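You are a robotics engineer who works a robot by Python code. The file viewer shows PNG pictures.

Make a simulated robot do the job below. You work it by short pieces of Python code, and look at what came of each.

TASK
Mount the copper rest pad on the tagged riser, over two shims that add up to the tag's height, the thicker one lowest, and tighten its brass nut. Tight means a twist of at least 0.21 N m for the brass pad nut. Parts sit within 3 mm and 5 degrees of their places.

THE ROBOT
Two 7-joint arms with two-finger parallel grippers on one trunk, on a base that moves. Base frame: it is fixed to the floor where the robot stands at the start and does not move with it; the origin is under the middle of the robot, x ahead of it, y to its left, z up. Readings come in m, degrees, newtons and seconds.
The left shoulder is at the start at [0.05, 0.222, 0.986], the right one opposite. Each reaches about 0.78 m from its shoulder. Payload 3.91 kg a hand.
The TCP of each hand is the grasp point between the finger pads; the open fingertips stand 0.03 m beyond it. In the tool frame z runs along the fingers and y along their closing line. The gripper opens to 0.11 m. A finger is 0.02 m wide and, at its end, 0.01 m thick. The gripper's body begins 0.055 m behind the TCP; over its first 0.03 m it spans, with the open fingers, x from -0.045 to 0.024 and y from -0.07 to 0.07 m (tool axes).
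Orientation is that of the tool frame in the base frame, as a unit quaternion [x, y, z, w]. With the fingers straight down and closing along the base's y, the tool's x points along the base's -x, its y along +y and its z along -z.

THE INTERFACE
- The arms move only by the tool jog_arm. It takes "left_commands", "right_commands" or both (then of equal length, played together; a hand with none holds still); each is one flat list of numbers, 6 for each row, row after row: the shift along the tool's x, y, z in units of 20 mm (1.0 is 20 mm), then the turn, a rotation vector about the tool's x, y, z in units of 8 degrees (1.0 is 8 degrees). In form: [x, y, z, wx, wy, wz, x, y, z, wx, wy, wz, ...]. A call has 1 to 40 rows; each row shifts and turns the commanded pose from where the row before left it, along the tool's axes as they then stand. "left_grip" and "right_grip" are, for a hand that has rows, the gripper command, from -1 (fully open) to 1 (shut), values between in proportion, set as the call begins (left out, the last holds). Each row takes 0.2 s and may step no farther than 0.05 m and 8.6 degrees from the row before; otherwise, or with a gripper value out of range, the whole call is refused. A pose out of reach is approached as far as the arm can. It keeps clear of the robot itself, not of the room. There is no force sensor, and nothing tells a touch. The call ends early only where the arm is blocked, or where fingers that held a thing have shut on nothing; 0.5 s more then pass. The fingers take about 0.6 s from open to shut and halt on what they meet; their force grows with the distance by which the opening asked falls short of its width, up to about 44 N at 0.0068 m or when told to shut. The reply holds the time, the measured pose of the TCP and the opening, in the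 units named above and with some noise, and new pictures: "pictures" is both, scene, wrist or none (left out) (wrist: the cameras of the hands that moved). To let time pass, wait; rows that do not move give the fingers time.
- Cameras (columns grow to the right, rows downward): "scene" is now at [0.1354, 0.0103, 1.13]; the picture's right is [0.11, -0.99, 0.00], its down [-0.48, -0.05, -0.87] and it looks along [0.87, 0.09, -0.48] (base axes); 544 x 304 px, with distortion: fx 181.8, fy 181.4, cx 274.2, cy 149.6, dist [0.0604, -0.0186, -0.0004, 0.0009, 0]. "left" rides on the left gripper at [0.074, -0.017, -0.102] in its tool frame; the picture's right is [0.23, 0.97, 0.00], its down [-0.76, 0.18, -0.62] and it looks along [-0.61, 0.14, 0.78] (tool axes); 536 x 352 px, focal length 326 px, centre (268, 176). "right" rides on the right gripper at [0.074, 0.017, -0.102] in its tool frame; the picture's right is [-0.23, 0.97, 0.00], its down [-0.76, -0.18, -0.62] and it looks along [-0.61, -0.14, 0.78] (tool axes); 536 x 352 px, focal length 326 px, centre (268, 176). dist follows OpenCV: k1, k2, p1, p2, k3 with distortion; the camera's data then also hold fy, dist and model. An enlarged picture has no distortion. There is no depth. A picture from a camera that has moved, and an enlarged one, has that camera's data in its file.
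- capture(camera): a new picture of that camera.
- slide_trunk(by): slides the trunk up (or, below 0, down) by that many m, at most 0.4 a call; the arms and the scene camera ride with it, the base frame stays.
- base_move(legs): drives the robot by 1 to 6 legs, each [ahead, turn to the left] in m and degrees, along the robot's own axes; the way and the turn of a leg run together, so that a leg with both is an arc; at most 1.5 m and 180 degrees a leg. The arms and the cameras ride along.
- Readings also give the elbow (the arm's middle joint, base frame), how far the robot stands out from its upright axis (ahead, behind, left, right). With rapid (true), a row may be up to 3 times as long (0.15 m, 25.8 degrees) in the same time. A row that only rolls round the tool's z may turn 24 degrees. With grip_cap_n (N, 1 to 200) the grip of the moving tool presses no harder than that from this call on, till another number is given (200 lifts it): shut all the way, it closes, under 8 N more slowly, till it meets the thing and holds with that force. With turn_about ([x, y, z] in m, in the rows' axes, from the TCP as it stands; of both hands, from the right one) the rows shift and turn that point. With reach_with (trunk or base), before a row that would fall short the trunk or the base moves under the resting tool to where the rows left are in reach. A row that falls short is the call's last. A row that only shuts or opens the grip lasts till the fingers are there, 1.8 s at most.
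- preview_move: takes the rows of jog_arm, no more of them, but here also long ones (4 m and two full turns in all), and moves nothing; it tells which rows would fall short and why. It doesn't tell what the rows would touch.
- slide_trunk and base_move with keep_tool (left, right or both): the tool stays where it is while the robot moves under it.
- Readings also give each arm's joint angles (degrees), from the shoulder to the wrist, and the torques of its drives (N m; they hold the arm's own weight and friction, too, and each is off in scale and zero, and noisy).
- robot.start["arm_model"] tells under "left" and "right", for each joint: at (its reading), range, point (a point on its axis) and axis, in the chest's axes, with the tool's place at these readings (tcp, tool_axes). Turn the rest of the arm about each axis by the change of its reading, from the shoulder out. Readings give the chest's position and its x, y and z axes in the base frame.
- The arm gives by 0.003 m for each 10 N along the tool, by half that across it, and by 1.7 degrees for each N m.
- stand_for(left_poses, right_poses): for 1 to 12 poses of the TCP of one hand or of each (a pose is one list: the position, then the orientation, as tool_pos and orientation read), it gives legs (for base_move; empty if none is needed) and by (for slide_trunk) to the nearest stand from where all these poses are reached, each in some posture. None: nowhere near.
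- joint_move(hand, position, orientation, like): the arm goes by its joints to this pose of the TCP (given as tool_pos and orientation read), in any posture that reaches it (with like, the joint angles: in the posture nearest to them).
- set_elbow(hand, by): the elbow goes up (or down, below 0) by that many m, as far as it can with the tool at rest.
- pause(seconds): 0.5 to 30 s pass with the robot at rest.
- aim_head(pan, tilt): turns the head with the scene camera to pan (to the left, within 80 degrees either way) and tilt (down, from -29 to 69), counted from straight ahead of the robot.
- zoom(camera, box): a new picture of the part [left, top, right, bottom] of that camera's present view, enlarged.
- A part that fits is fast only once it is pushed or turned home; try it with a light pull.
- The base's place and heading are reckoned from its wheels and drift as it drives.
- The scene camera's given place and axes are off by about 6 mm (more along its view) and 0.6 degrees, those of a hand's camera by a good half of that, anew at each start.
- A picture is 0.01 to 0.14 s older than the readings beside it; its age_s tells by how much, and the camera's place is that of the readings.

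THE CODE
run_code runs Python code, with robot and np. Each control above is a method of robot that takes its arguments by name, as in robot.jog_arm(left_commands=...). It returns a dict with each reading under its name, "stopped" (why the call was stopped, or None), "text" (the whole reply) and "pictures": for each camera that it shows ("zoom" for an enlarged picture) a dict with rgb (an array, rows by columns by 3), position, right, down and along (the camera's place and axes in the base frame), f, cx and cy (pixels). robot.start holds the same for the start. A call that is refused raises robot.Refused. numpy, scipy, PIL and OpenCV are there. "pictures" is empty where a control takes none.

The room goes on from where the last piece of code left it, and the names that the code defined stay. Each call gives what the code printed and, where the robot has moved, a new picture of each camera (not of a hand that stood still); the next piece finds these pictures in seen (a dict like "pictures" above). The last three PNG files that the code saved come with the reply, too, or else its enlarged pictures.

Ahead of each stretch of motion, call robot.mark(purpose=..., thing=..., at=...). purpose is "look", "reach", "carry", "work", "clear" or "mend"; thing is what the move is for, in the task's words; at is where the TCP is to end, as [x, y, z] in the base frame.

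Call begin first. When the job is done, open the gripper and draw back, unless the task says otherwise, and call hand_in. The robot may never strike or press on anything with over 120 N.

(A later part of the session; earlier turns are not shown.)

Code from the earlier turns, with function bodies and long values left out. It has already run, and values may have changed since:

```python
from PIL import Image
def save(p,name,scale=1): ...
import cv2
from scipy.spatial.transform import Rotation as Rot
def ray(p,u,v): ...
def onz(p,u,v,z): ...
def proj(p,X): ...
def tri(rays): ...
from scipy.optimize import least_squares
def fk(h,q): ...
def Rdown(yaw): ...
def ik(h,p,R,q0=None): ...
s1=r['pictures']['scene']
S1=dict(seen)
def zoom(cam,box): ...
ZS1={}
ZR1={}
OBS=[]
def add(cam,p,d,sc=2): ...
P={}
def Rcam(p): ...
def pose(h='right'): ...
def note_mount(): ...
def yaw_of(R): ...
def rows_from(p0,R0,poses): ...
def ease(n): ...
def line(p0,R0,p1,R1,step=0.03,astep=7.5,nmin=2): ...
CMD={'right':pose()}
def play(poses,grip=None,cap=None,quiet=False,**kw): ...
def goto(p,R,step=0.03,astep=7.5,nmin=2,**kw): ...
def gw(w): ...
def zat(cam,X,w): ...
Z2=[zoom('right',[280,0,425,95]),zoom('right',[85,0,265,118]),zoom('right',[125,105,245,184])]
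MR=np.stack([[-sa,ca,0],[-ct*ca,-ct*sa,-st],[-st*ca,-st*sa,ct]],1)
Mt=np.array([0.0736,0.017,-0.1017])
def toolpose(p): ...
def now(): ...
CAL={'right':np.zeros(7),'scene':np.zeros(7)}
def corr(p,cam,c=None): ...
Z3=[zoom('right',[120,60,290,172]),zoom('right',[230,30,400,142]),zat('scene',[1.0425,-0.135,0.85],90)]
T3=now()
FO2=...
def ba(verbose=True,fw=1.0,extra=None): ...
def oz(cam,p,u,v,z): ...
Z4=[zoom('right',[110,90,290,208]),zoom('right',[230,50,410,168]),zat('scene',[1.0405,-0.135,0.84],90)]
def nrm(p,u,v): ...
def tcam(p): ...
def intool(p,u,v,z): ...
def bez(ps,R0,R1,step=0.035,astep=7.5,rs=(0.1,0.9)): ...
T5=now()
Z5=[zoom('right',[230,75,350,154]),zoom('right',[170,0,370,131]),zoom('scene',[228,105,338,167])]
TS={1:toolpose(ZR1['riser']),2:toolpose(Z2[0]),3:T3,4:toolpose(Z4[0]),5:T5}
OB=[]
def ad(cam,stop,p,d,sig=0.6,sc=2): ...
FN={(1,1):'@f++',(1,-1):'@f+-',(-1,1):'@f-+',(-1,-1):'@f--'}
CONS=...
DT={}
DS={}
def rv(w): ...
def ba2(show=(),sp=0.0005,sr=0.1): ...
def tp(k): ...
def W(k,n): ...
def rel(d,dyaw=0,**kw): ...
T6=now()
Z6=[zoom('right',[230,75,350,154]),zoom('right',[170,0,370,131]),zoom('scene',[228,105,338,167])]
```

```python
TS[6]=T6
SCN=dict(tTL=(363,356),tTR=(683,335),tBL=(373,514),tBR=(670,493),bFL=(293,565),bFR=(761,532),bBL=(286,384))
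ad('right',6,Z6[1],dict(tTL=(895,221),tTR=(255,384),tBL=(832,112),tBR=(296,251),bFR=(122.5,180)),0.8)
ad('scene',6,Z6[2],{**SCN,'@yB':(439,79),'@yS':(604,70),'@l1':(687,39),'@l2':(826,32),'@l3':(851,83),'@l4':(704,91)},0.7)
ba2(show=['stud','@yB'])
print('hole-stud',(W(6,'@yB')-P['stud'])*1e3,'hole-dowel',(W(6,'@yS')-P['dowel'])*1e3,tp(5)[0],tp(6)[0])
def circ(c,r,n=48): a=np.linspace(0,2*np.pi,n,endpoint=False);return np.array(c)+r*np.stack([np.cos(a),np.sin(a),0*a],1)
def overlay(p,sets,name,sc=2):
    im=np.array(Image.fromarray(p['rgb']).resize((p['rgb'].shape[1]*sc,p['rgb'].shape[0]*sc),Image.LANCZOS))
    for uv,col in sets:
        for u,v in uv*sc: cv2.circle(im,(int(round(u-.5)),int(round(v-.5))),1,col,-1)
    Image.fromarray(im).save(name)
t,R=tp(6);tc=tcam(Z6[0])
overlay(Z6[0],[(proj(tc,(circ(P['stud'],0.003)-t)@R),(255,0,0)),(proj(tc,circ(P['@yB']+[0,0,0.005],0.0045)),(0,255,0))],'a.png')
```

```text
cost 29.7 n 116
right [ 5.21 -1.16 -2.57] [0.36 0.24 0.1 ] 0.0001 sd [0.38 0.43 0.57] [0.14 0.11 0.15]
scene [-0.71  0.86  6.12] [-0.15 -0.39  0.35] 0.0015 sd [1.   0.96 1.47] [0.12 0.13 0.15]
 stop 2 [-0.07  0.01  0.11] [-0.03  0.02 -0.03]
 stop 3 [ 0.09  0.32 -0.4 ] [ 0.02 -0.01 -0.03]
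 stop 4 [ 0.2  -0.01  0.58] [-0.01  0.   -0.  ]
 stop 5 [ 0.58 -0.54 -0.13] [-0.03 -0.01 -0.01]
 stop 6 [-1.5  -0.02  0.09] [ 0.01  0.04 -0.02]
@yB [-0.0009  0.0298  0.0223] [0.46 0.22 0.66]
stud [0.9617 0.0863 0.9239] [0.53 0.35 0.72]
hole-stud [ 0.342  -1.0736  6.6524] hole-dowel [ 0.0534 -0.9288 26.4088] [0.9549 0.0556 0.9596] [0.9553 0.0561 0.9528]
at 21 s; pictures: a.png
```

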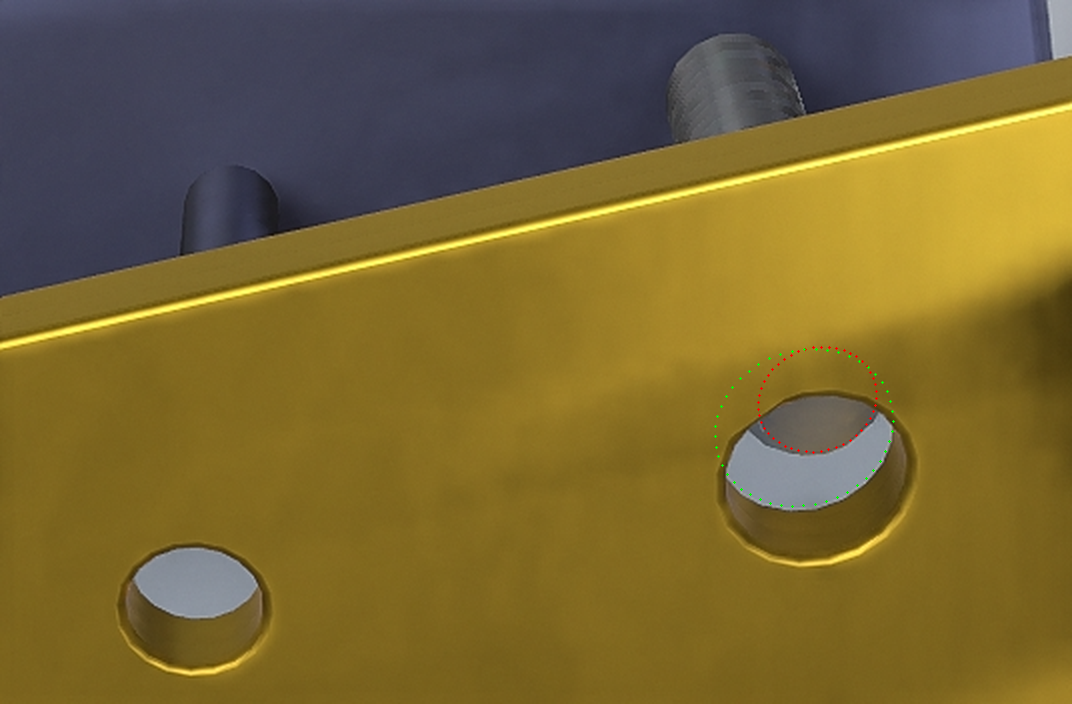

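```python
p,R=CMD['right']
path=[(p+np.array([-0.0003,0.0011,-z/1000]),R) for z in (0.6,1.8,3.5,6,10,14.5,18,20)]
r=play(path)
T7=now();print(T7[0])
Z7=[zoom('right',[230,75,350,154]),zoom('right',[160,0,380,144]),zoom('scene',[228,105,338,167])]
for p,n in zip(Z7,'abc'): save(p,n+'.png',2)
```

```text
t 23.1 stopped None pos [0.9555 0.0587 0.9316] err mm [ 0.9 -0.8 -0.4] rot err [-0.22  0.14 -0.09] w 0.0987 
  q [127.3, 33.3, -112.2, 100.5, -59.9, 85.4, -108.8] tau [10.27, -1.19, 5.64, -2.55, 0.1, -0.59, 0.03] chest [0.5359, 0.1887, 0.9863]
[0.956  0.0585 0.9321]
at 23 s; pictures: scene, right, a.png, b.png, c.png
```

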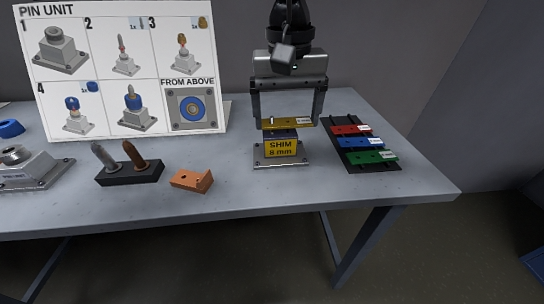

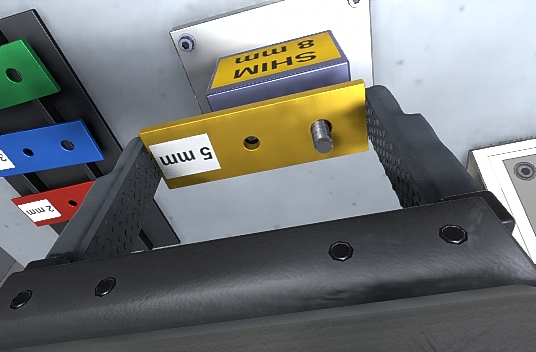

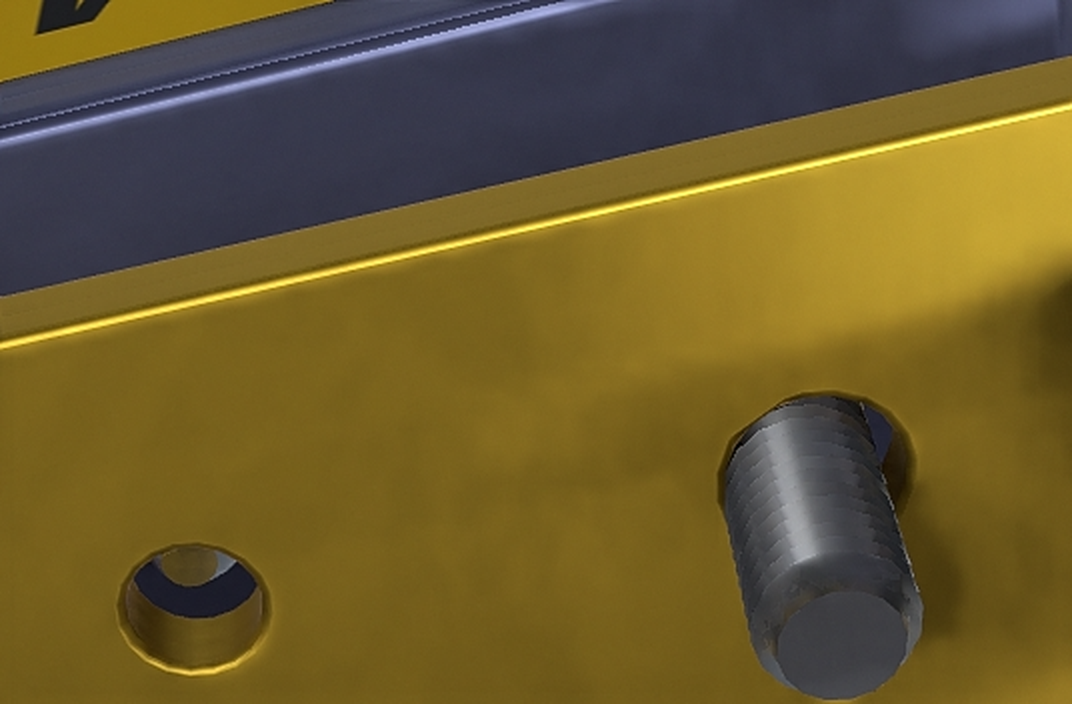

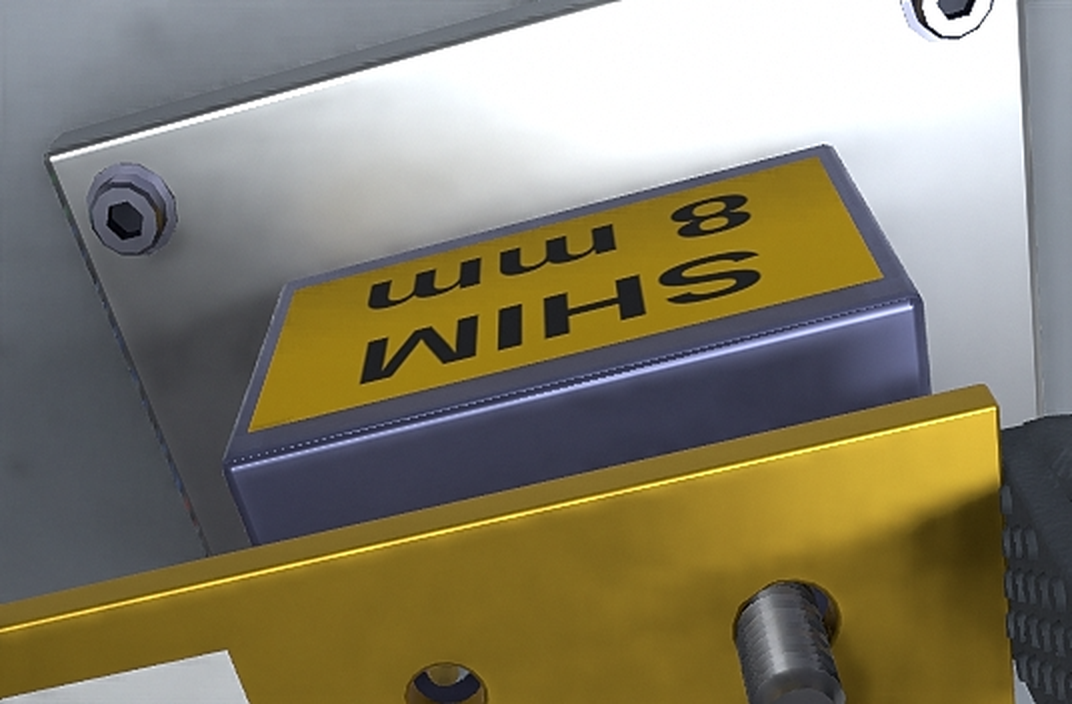

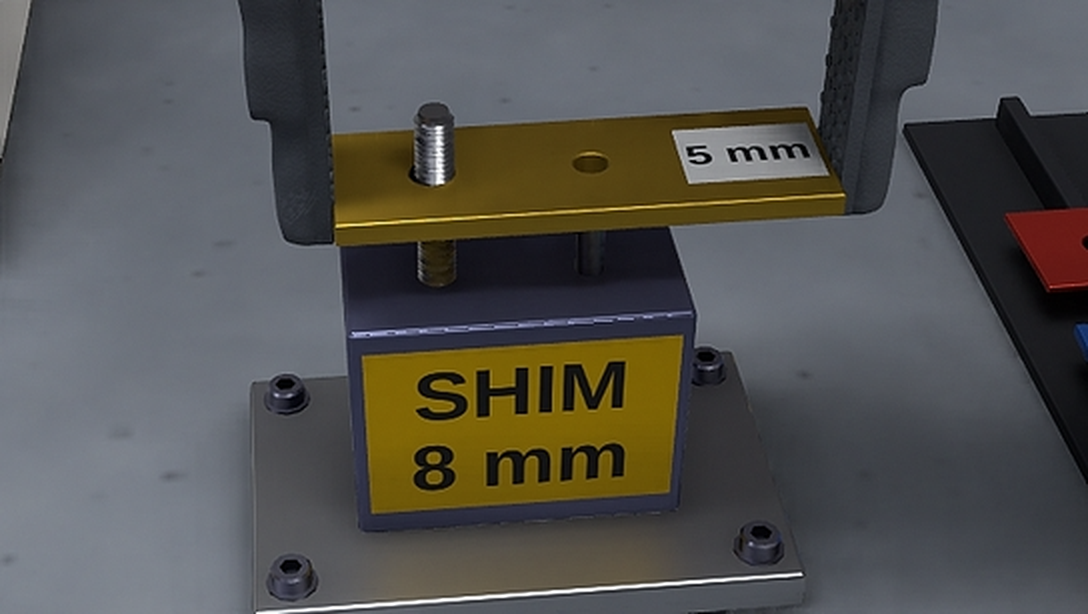

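```python
TS[7]=T7
ad('right',7,Z7[1],dict(tTL=(884,277),tTR=(247,433),tBL=(818,156),tBR=(294,290),bFR=(124.5,220)),0.8)
ad('right',7,Z7[0],dict(stud=(842,644)),1.0)
ad('scene',7,Z7[2],{'tTL':(362,355),'tTR':(682.5,334),'tBL':(372,513),'tBR':(669.5,492),'bFL':(292,564),'bFR':(760,531),'bBL':(285.5,383),'stud':(433,110.5),'@yS':(590,162),'@l1':(672,131),'@l2':(806,124),'@l3':(829,176),'@l4':(688,184)},0.7)
ba2(show=['stud','@yB','uB','uS'])
print('hole-stud',(W(7,'@yB')-P['stud'])*1e3,'hole-dowel',(W(7,'@yS')-P['dowel'])*1e3,tp(7)[0])
ZTOP=P['stud'][2]-0.040
dz=tp(7)[0][2]-0.03-ZTOP-0.0005;print(dz)
r=rel([-0.0002,-0.0009,-dz],step=0.005)
print(now()[0])
Z8=[zoom('right',[210,70,390,188]),zoom('scene',[228,105,338,167])]
for p,n in zip(Z8,'abc'): save(p,n+'.png',2)
```

```text
cost 35.0 n 135
right [ 5.24 -1.29 -2.68] [0.31 0.21 0.2 ] 0.0005 sd [0.38 0.42 0.57] [0.13 0.11 0.15]
scene [-1.24  0.91  6.55] [-0.11 -0.35  0.43] 0.0012 sd [0.96 0.93 1.44] [0.12 0.13 0.14]
 stop 3 [ 0.24  0.25 -0.41] [ 0.02 -0.02 -0.03]
 stop 4 [0.27 0.05 0.58] [-0.02  0.    0.  ]
 stop 5 [ 0.93 -0.43 -0.17] [-0.03 -0.01 -0.02]
 stop 6 [-1.12  0.09  0.03] [ 0.01  0.04 -0.02]
 stop 7 [-0.99 -0.36  0.2 ] [-0.    0.04 -0.01]
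@yB [-0.0009  0.0298  0.0223] [0.45 0.22 0.63]
stud [0.9622 0.0863 0.9238] [0.51 0.32 0.66]
uB [ 0.9426 -0.0904  0.8358] [0.47 0.48 0.65]
uS [ 0.9351 -0.1214  0.8357] [0.48 0.54 0.66]
hole-stud [ -0.3005   0.7929 -13.9311] hole-dowel [-0.6547  0.9645  6.0419] [0.9551 0.0582 0.9323]
0.01795887876377661
t 24.3 stopped None pos [0.9563 0.0589 0.9153] err mm [1.9 0.3 1.3] rot err [ 0.1  -0.13 -0.21] w 0.0987 
  q [125.8, 34.0, -112.9, 102.2, -61.8, 83.2, -107.8] tau [9.06, -1.34, 4.94, -1.31, 0.39, 0.09, 0.01] chest [0.5361, 0.1889, 0.9863]
[0.955  0.0582 0.9155]
at 24 s; pictures: scene, right, a.png, b.png
```

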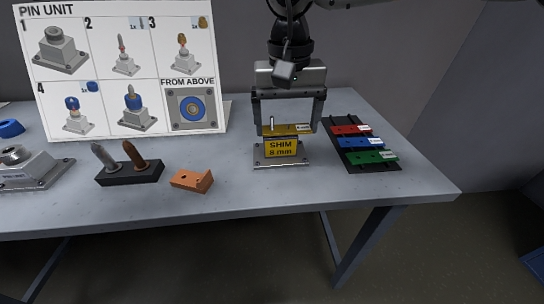

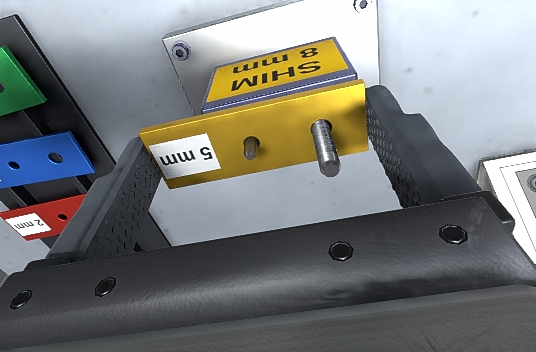

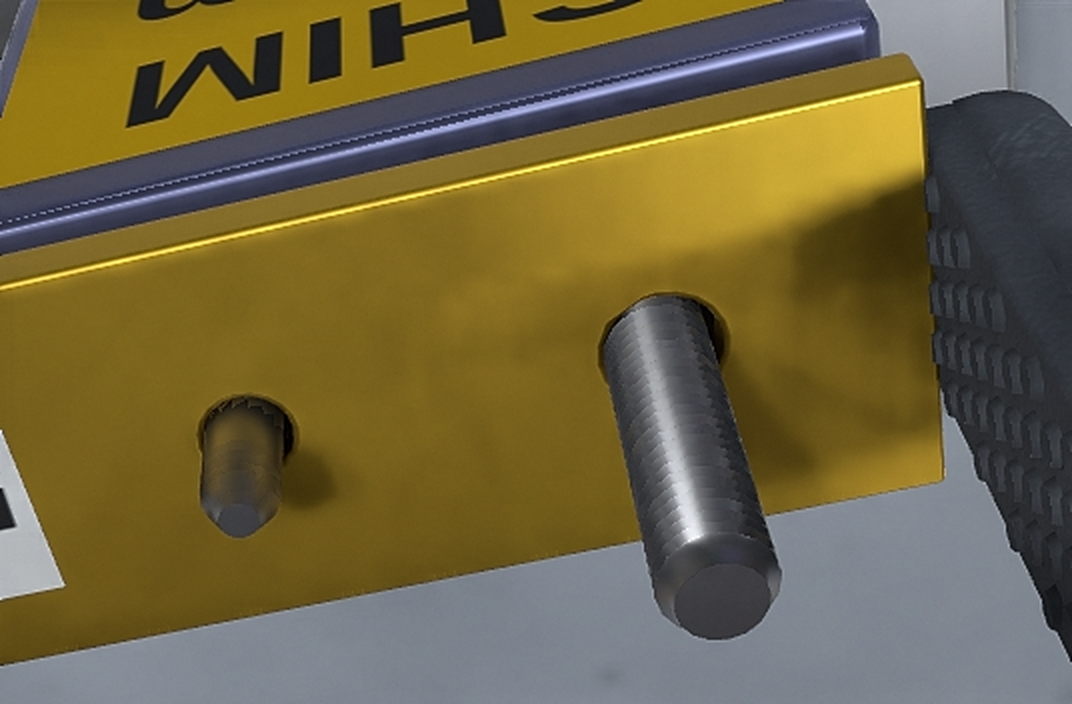

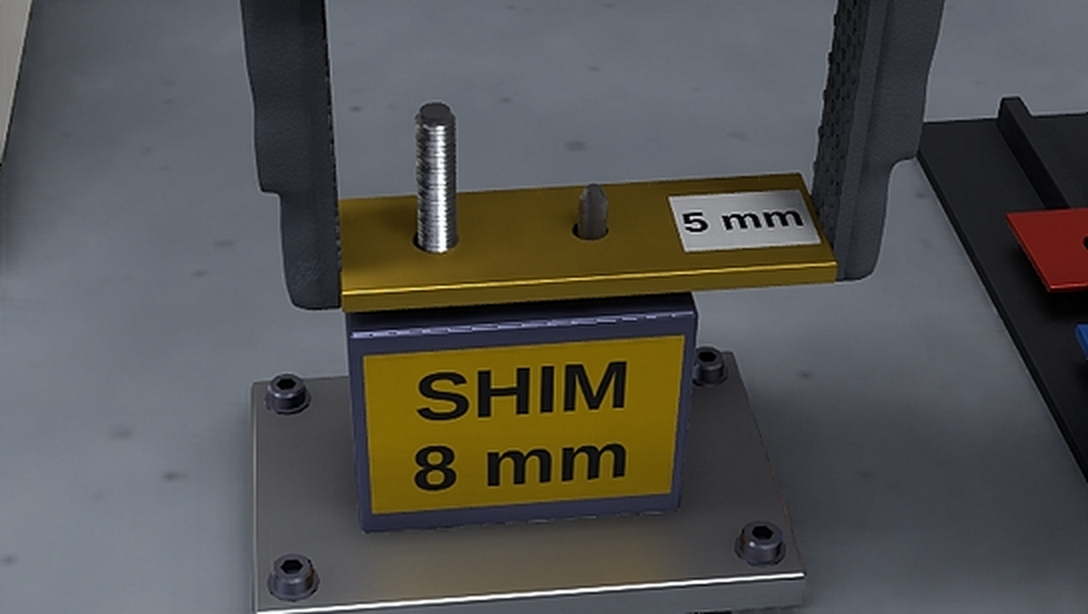

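```python
p0,R0=CMD['right']
robot.mark(purpose='clear',thing='5 mm shim',at=[float(p0[0]),float(p0[1]),0.965])
r=play([CMD['right']],grip=-1)
d=P['uB']-P['uS'];d[2]=0;d/=np.linalg.norm(d);yb=np.degrees(np.arctan2(d[1],d[0]))-90
tg=P['uB']-0.03*d;tg[2]=P['uB'][2]-0.003-0.0028+0.03;print(tg,yb)
robot.mark(purpose='reach',thing='3 mm shim',at=[float(x) for x in tg])
up=np.array([0,0,1.])
path=bez([p0,p0+0.06*up,p0+0.13*up,tg+0.15*up,tg+0.07*up,tg+0.004*up],R0,Rdown(yb),step=0.035,rs=(0.2,0.8))+[(tg,Rdown(yb))]
print(np.array([p for p,_ in path]))
r=play(path)
T9=now();print(T9[0])
Z9=[zoom('right',[120,60,400,244]),zoom('scene',[228,105,338,167]),zat('scene',tg-0.02*up,90)]
for p,n in zip(Z9,'abc'): save(p,n+'.png',2)
```

```text
t 24.9 stopped None pos [0.9541 0.0571 0.9149] err mm [-0.3 -1.5  0.9] rot err [-0.24 -0.09 -0.09] w 0.11 
  q [125.8, 33.7, -113.0, 102.4, -61.8, 83.2, -107.5] tau [10.73, -1.33, 5.21, -3.04, -0.02, 0.13, -0.02] chest [0.5359, 0.1889, 0.9862]
[ 0.9355 -0.1196  0.86  ] -13.614294711954784
[[ 0.9544  0.0585  0.9262]
 [ 0.9543  0.057   0.9445]
 [ 0.9535  0.0501  0.9669]
 [ 0.9516  0.0321  0.9872]
 [ 0.9486  0.0039  0.9971]
 [ 0.9453 -0.0278  0.9955]
 [ 0.942  -0.0583  0.9846]
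 [ 0.9393 -0.0843  0.9662]
 [ 0.9373 -0.1032  0.9427]
 [ 0.9361 -0.114   0.9175]
 [ 0.9356 -0.1185  0.8945]
 [ 0.9355 -0.1195  0.8761]
 [ 0.9355 -0.1196  0.864 ]
 [ 0.9355 -0.1196  0.86  ]]
t 28.1 stopped None pos [ 0.9352 -0.1188  0.8609] err mm [-0.3  0.8  0.9] rot err [-0.1   0.13  0.06] w 0.11 
  q [125.2, 64.8, -120.2, 110.5, -75.8, 87.2, -124.9] tau [8.39, -3.64, 5.65, -1.35, -0.09, -0.01, 0.06] chest [0.536, 0.1889, 0.9867]
[ 0.9358 -0.1192  0.8595]
at 28 s; pictures: scene, right, a.png, b.png, c.png
```

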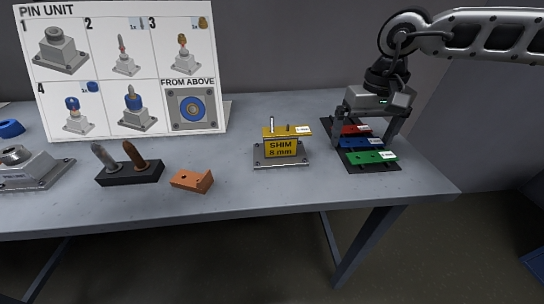

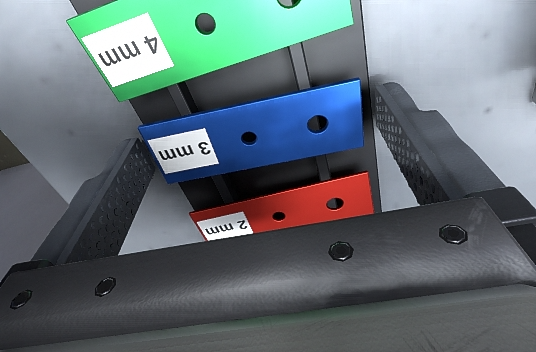

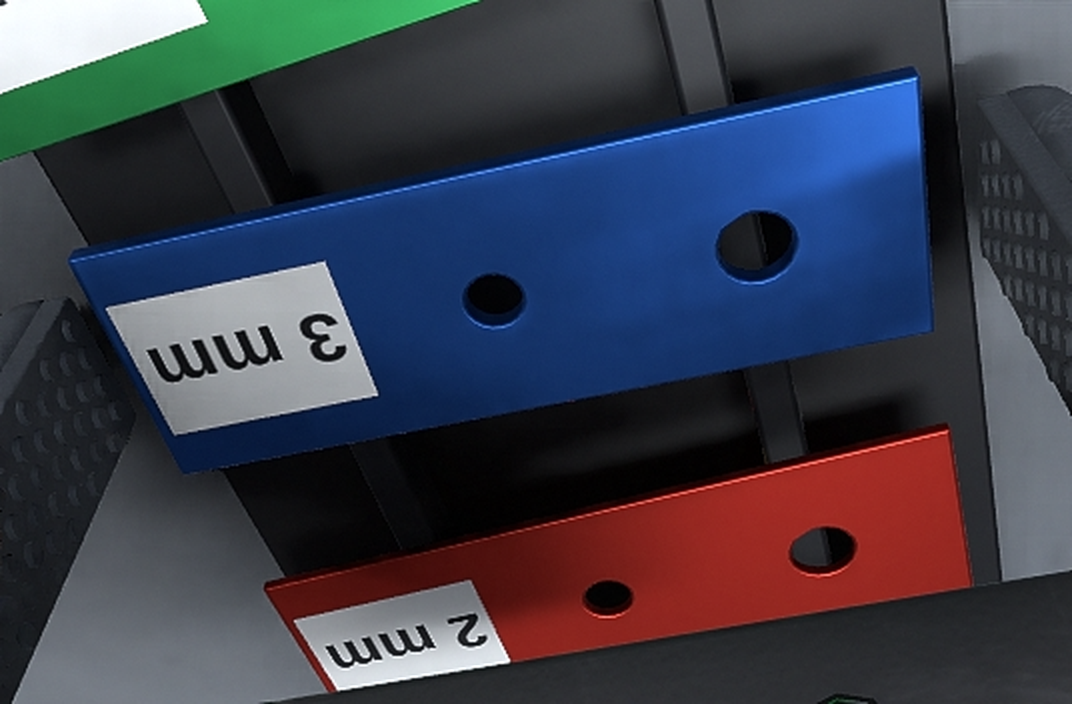

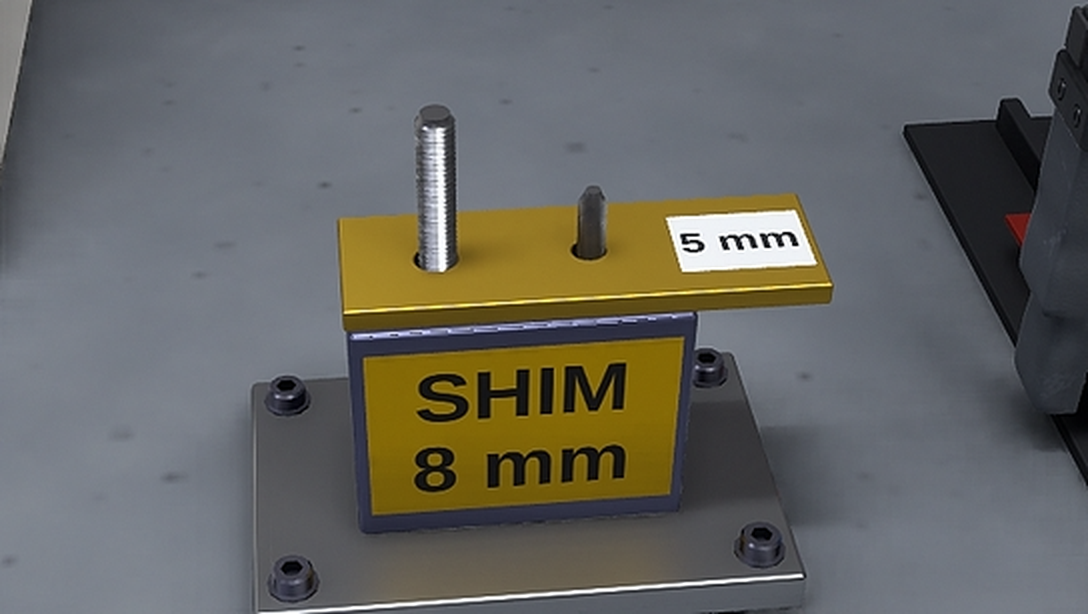

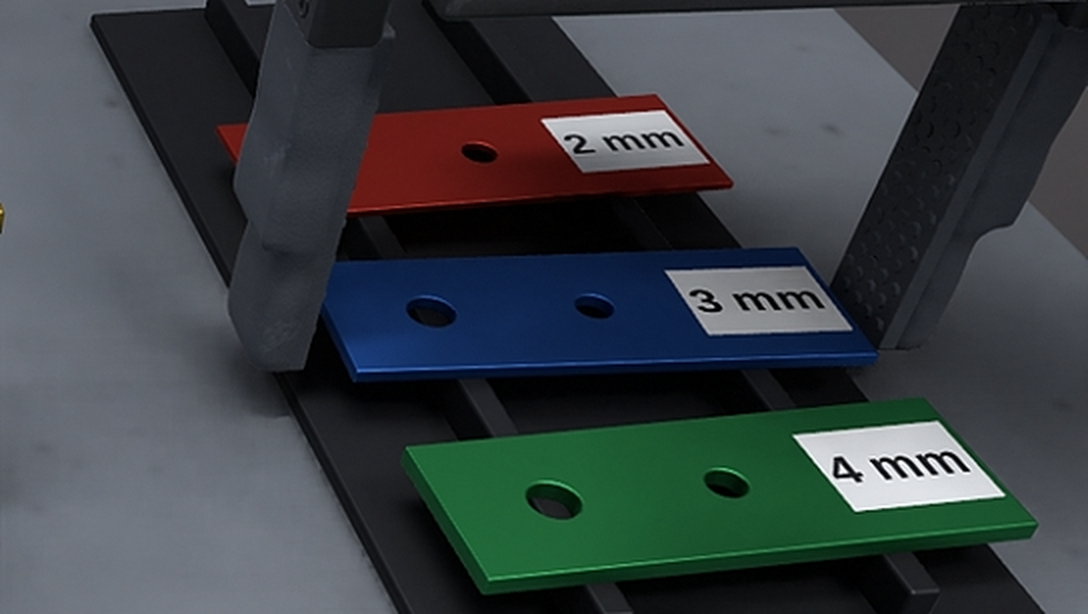

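```python
TS[9]=T9
ad('right',9,Z9[0],dict(uB=(757,246),uS=(494,300),rB=(823,551),rS=(608,598)),0.6)
ad('scene',9,Z9[2],{'rS':(479,152),'uB':(431,311),'uS':(594,306),'gB':(554,499),'gS':(726,482),'@f++':(303,371),'@f+-':(880,350)},0.8)
r=play([CMD['right']],grip=1,cap=30)
if 0.095<r['right_width']<0.101:
    hB=intool(Z9[0],757,246,0.024);hB[1]=0.0298;print(hB)
    R1=Rdown(-11.0);tg=P['stud']-R1@hB+[-0.0003,0.0008,0];tg[2]=0.9530;print(tg)
    robot.mark(purpose='carry',thing='3 mm shim',at=[float(tg[0]),float(tg[1]),0.92])
    p0,R0=CMD['right']
    path=bez([p0,p0+[0,0,0.13],[tg[0],tg[1]-0.015,1.015],tg+0.003*up],R0,R1)+[(tg,R1)]
    print(np.array([p for p,_ in path]))
    r=play(path)
    T10=now();print(T10[0])
    Z10=[zoom('right',[230,75,350,154]),zoom('right',[170,0,370,131]),zoom('scene',[228,105,338,167])]
    for p,n in zip(Z10,'abc'): save(p,n+'.png',2)
```

```text
t 28.9 stopped None pos [ 0.9359 -0.119   0.8614] err mm [0.4 0.6 1.4] rot err [-0.1   0.13  0.06] w 0.0984 
  q [125.2, 64.8, -120.1, 110.3, -75.7, 87.3, -125.0] tau [9.12, -3.55, 5.82, -1.33, -0.01, 0.11, 0.05] chest [0.5359, 0.1889, 0.9867]
[0.0006 0.0298 0.024 ]
[0.9568 0.0578 0.953 ]
[[ 0.9356 -0.1191  0.8723]
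 [ 0.936  -0.1161  0.8915]
 [ 0.937  -0.1082  0.9149]
 [ 0.9389 -0.0932  0.9391]
 [ 0.9418 -0.071   0.9604]
 [ 0.9453 -0.0437  0.9761]
 [ 0.9489 -0.0142  0.9846]
 [ 0.9524  0.0141  0.9857]
 [ 0.955   0.0377  0.9793]
 [ 0.9565  0.0525  0.9672]
 [ 0.9568  0.0578  0.956 ]
 [ 0.9568  0.0578  0.953 ]]
t 31.8 stopped None pos [0.9584 0.0572 0.9517] err mm [ 1.6 -0.6 -1.3] rot err [0.13 0.1  0.09] w 0.0984 
  q [128.3, 33.0, -110.6, 97.9, -58.5, 88.2, -110.5] tau [10.64, -1.37, 5.17, -2.98, -0.14, -0.02, 0.05] chest [0.536, 0.1898, 0.9854]
[0.9586 0.0576 0.9516]
at 32 s; pictures: scene, right, a.png, b.png, c.png
```

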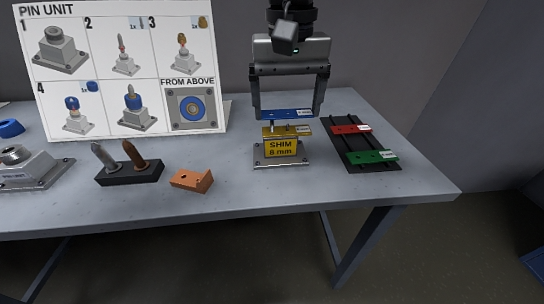

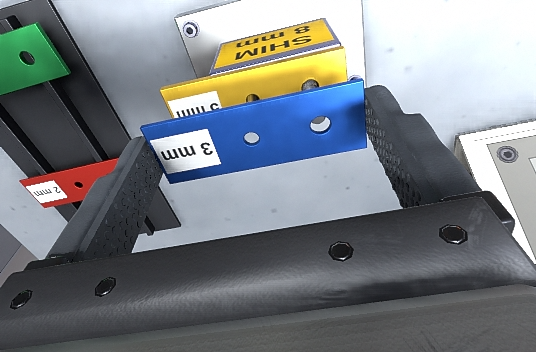

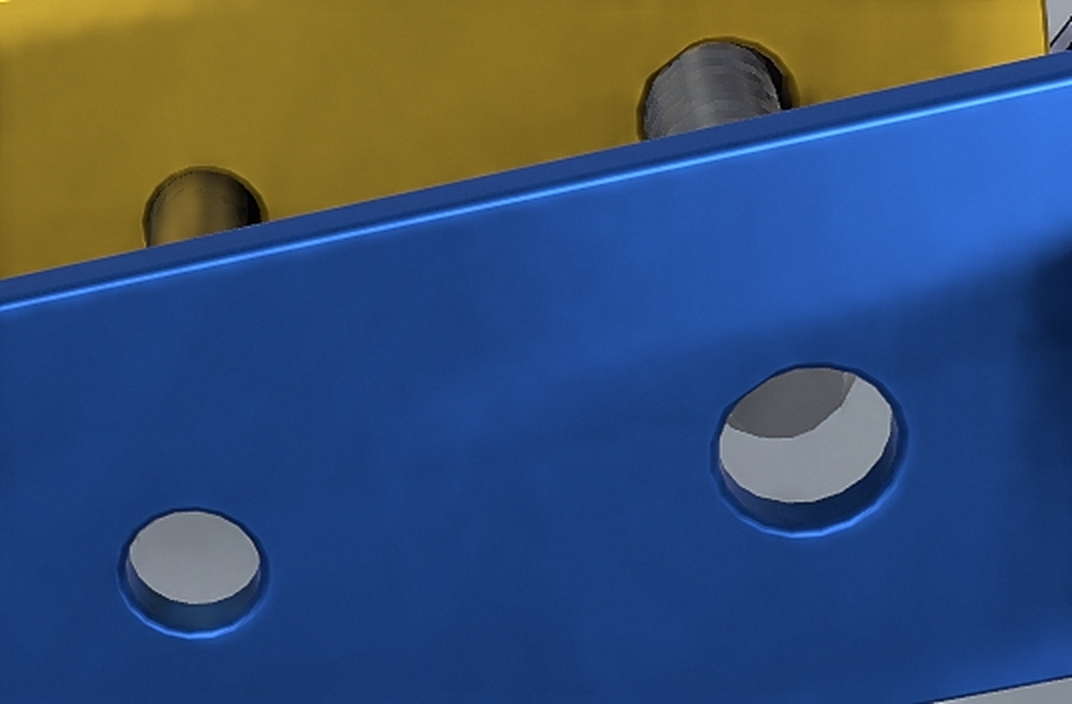

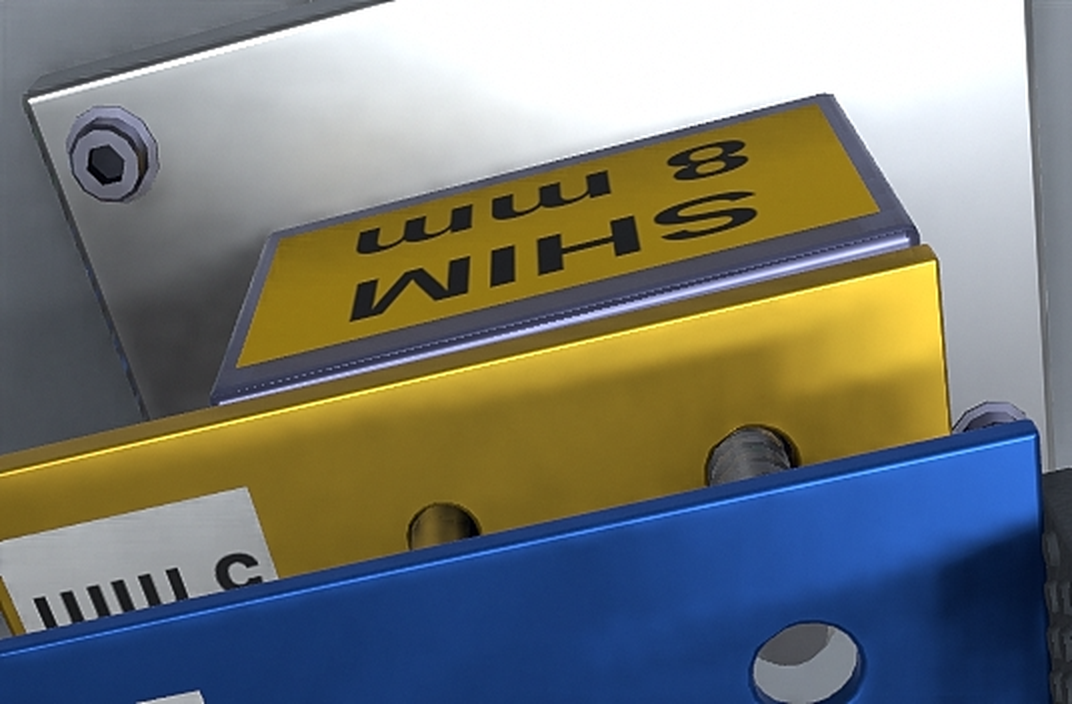

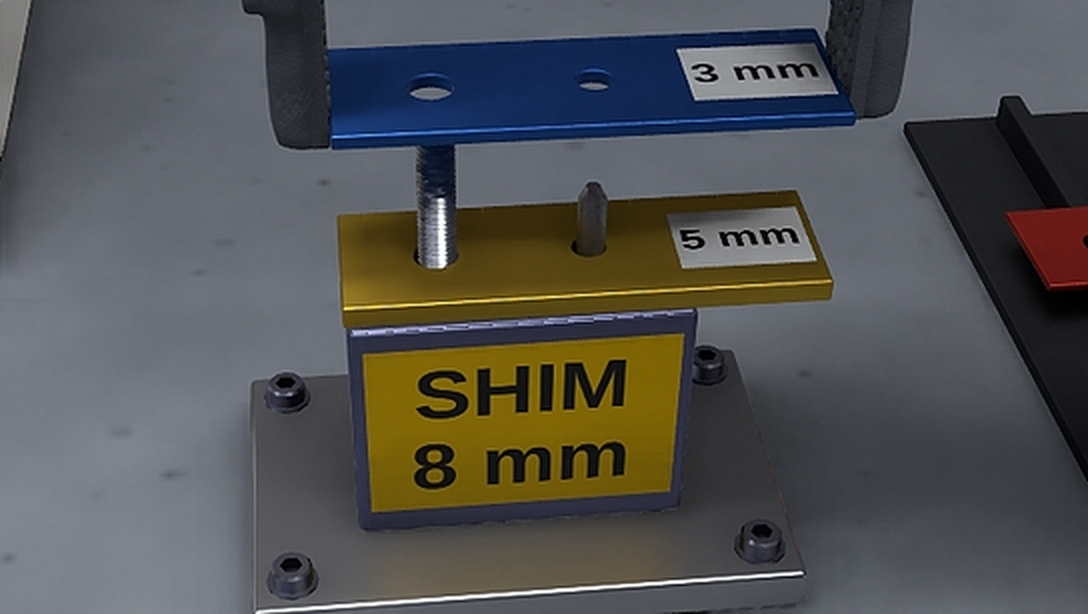

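```python
TS[10]=T10
ad('right',10,Z10[1],dict(tTL=(881,211),tTR=(235,368),tBL=(819,104),tBR=(278,237),bFR=(105,165)),0.8)
ad('right',10,Z10[0],{'@uB':(809.5,450),'@uS':(193.5,573)},1.0)
ad('scene',10,Z10[2],{'tTL':(362.5,353),'tTR':(683,333),'tBL':(372.5,512),'tBR':(670,491),'bFL':(292,562.5),'bFR':(760.5,529.5),'bBL':(285.5,382),'dowel':(592.5,185),'@uB':(432,86),'@uS':(595.5,79.5)},0.7)
CONS.append(lambda X:np.array([X['@uB'][2]-X['@uS'][2]])/0.0002)
ba2(show=['stud','@uB','@uS'])
print('hole-stud',(W(10,'@uB')-P['stud'])*1e3,'hole-dowel',(W(10,'@uS')-P['dowel'])*1e3,tp(10)[0])
t,R=tp(10);tc=tcam(Z10[0])
overlay(Z10[0],[(proj(tc,(circ(P['stud'],0.003)-t)@R),(255,0,0)),(proj(tc,circ(P['@uB']+[0,0,0.003],0.0045)),(0,255,0))],'a.png')
```

```text
cost 48.4 n 163
right [ 5.09 -1.24 -3.07] [0.27 0.26 0.26] 0.0005 sd [0.36 0.4  0.54] [0.12 0.1  0.13]
scene [-1.04  1.08  6.22] [-0.08 -0.41  0.47] 0.001 sd [0.9  0.85 1.38] [0.11 0.12 0.12]
 stop 5 [ 1.07 -0.41 -0.31] [-0.03 -0.02 -0.01]
 stop 6 [-0.98  0.11 -0.1 ] [ 0.01  0.04 -0.02]
 stop 7 [-0.83 -0.31  0.04] [-0.01  0.03 -0.01]
 stop 9 [0.11 0.76 0.96] [-0.02 -0.04 -0.04]
 stop 10 [-0.49 -0.44  0.08] [0.02 0.03 0.  ]
  big scene 9 @f+- [-2.1 -0.3]
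@uB [-0.0004  0.0298  0.0239] [0.53 0.23 0.78]
@uS [-0.0002 -0.0019  0.024 ] [0.53 0.27 0.78]
stud [0.9624 0.0864 0.9239] [0.48 0.32 0.59]
hole-stud [1.7007 0.0552 3.9451] hole-dowel [ 1.4752  0.3015 23.4666] [0.9581 0.0572 0.9517]
at 32 s; pictures: a.png
```

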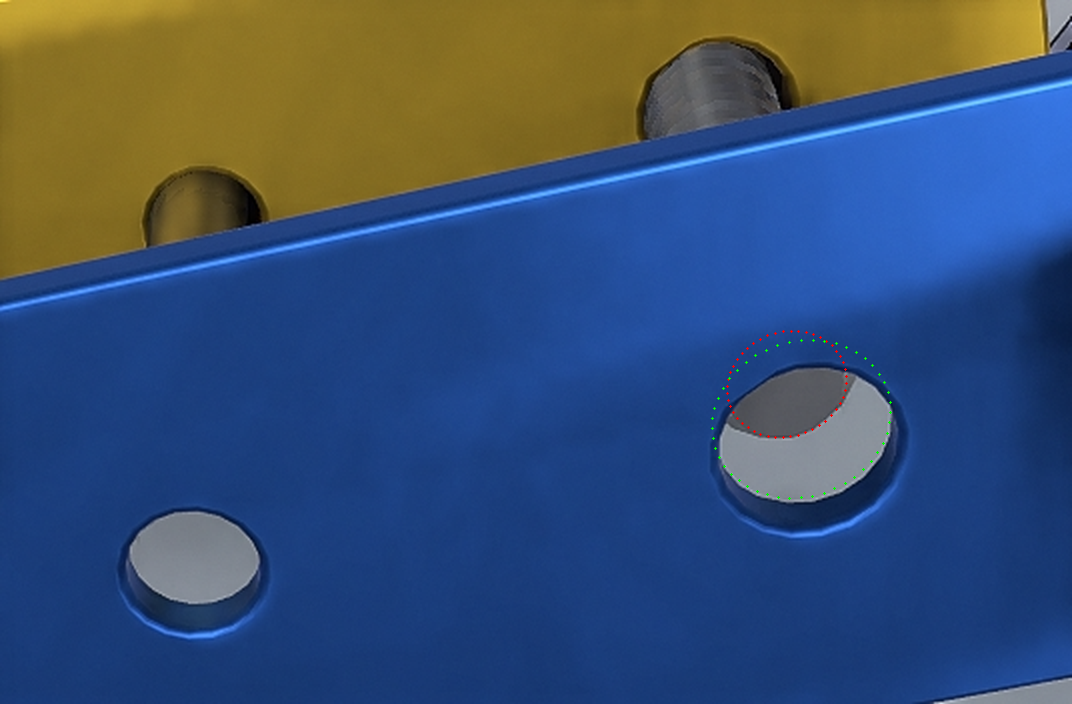

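```python
p,R=CMD['right']
path=[(p+np.array([-0.0017,-0.0001,-z/1000]),R) for z in (0,0.8,2.2,4.5,8,12.5,16.5,19)]
r=play(path)
T11=now();print(T11[0])
Z11=[zoom('right',[225,80,360,169]),zoom('scene',[228,105,338,167])]
for p,n in zip(Z11,'abc'): save(p,n+'.png',2)
```

```text
t 33.7 stopped None pos [0.9562 0.0578 0.9341] err mm [1.1 0.1 0.1] rot err [ 0.11 -0.01 -0.02] w 0.0984 
  q [126.8, 33.9, -111.1, 100.5, -60.3, 86.0, -109.0] tau [11.04, -0.84, 5.2, -1.87, 0.28, 0.12, -0.03] chest [0.5361, 0.1898, 0.9854]
[0.9557 0.0565 0.934 ]
at 34 s; pictures: scene, right, a.png, b.png
```

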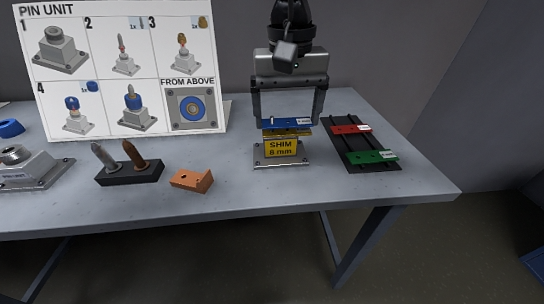

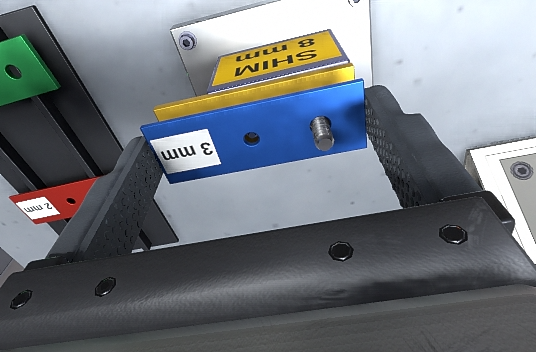

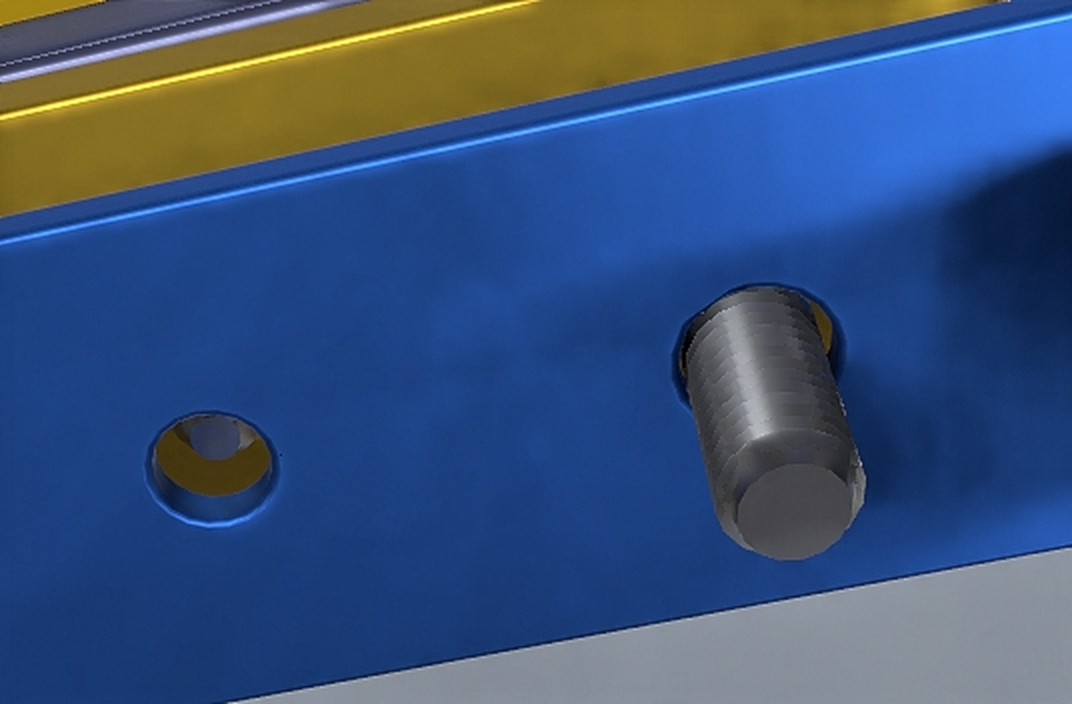

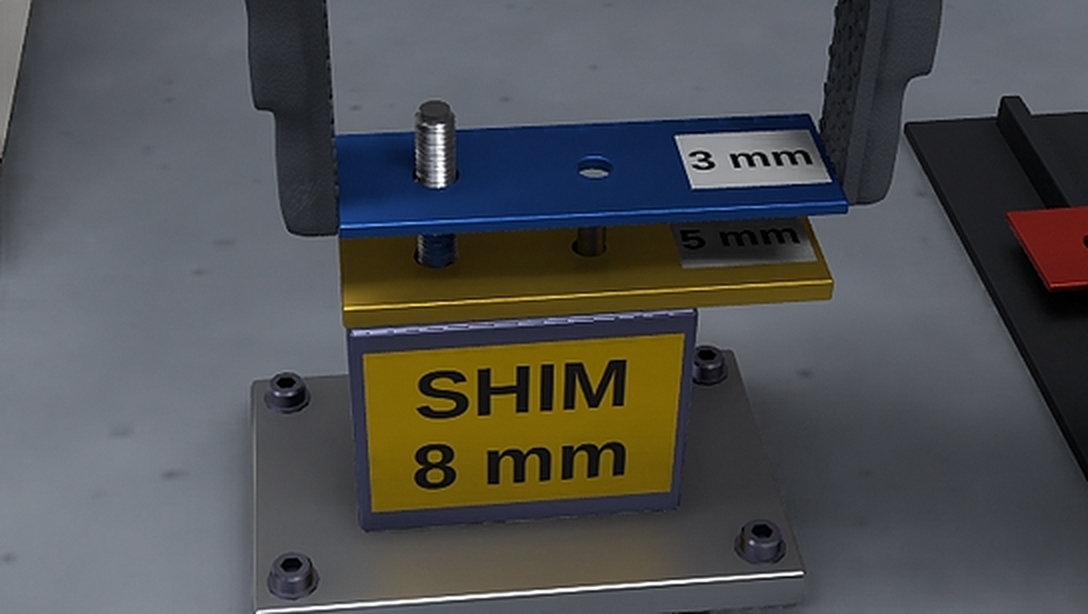

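```python
r=rel([0.0004,0,-0.0145],step=0.005)
ad('scene',1,ZS1['pad'],dict(pB=(406,256),pLF=(231,312),pLB=(368,159),pTF=(596,330),pTB=(718,165),pRF=(657,476),pRB=(771,312)),1.0)
ad('right',1,ZR1['pad'],dict(pB=(684,393),pLF=(935,297),pLB=(750,605),pTF=(393,95),pTB=(223,434),pRF=(302,19),pRB=(141,344)),1.0)
CONS.append(lambda X:np.array([X['pB'][2]-X['pLF'][2],X['pB'][2]-X['pLB'][2],X['pTF'][2]-X['pTB'][2],X['pRF'][2]-X['pRB'][2]])/0.0002)
ba2(show=['stud','pB','pLF','pLB','pTF','pTB','pRF','pRB'])
sc=corr(s1,'scene');zt_=P['pRF'][2]
print('block',onz(sc,394/2.5,455/2.5,zt_),onz(sc,413/2.5,415/2.5,zt_),'pin tip',tri([ray(sc,314/2.5,351/2.5),ray(corr(S1['right'],'right'),494,72)]))
Z12=[zoom('right',[210,70,390,188]),zoom('scene',[228,105,338,167])]
for p,n in zip(Z12,'abc'): save(p,n+'.png',2)
```

```text
t 34.6 stopped None pos [0.9561 0.057  0.9216] err mm [ 0.6 -0.7  2.1] rot err [0.13 0.1  0.09] w 0.0984 
  q [125.4, 34.0, -111.7, 101.3, -61.7, 84.6, -108.7] tau [10.35, -0.71, 4.99, -2.21, -0.07, -0.05, 0.07] chest [0.5359, 0.1898, 0.9854]
cost 49.1 n 177
right [ 5.07 -1.21 -3.09] [0.27 0.27 0.26] 0.0006 sd [0.36 0.4  0.54] [0.12 0.1  0.13]
scene [-0.97  1.02  6.  ] [-0.09 -0.42  0.47] 0.0012 sd [0.86 0.84 1.34] [0.11 0.11 0.12]
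 stop 5 [ 1.06 -0.42 -0.29] [-0.03 -0.02 -0.01]
 stop 6 [-0.99  0.11 -0.08] [ 0.01  0.03 -0.02]
 stop 7 [-0.84 -0.31  0.05] [-0.01  0.03 -0.01]
 stop 9 [0.11 0.74 0.94] [-0.01 -0.04 -0.04]
 stop 10 [-0.5  -0.44  0.09] [0.02 0.03 0.  ]
  big scene 9 @f+- [-2.1 -0.3]
pB [0.9389 0.2707 0.8352] [0.93 0.68 1.06]
pLB [0.9632 0.2785 0.8352] [0.98 0.71 1.06]
pLF [0.935  0.2961 0.8352] [0.97 0.75 1.06]
pRB [0.9257 0.2183 0.8191] [0.85 0.57 1.05]
pRF [0.8974 0.2363 0.8191] [0.85 0.61 1.05]
pTB [0.9258 0.2186 0.854 ] [0.79 0.55 0.96]
pTF [0.8977 0.236  0.854 ] [0.8  0.58 0.97]
stud [0.9623 0.0864 0.9239] [0.47 0.32 0.59]
block [0.9533 0.3249 0.8191] [0.9966 0.3178 0.8191] pin tip (array([0.9796, 0.3442, 0.9081]), [np.float64(0.0002375840111554939), np.float64(0.00023758401115554648)])
at 35 s; pictures: scene, right, a.png, b.png
```

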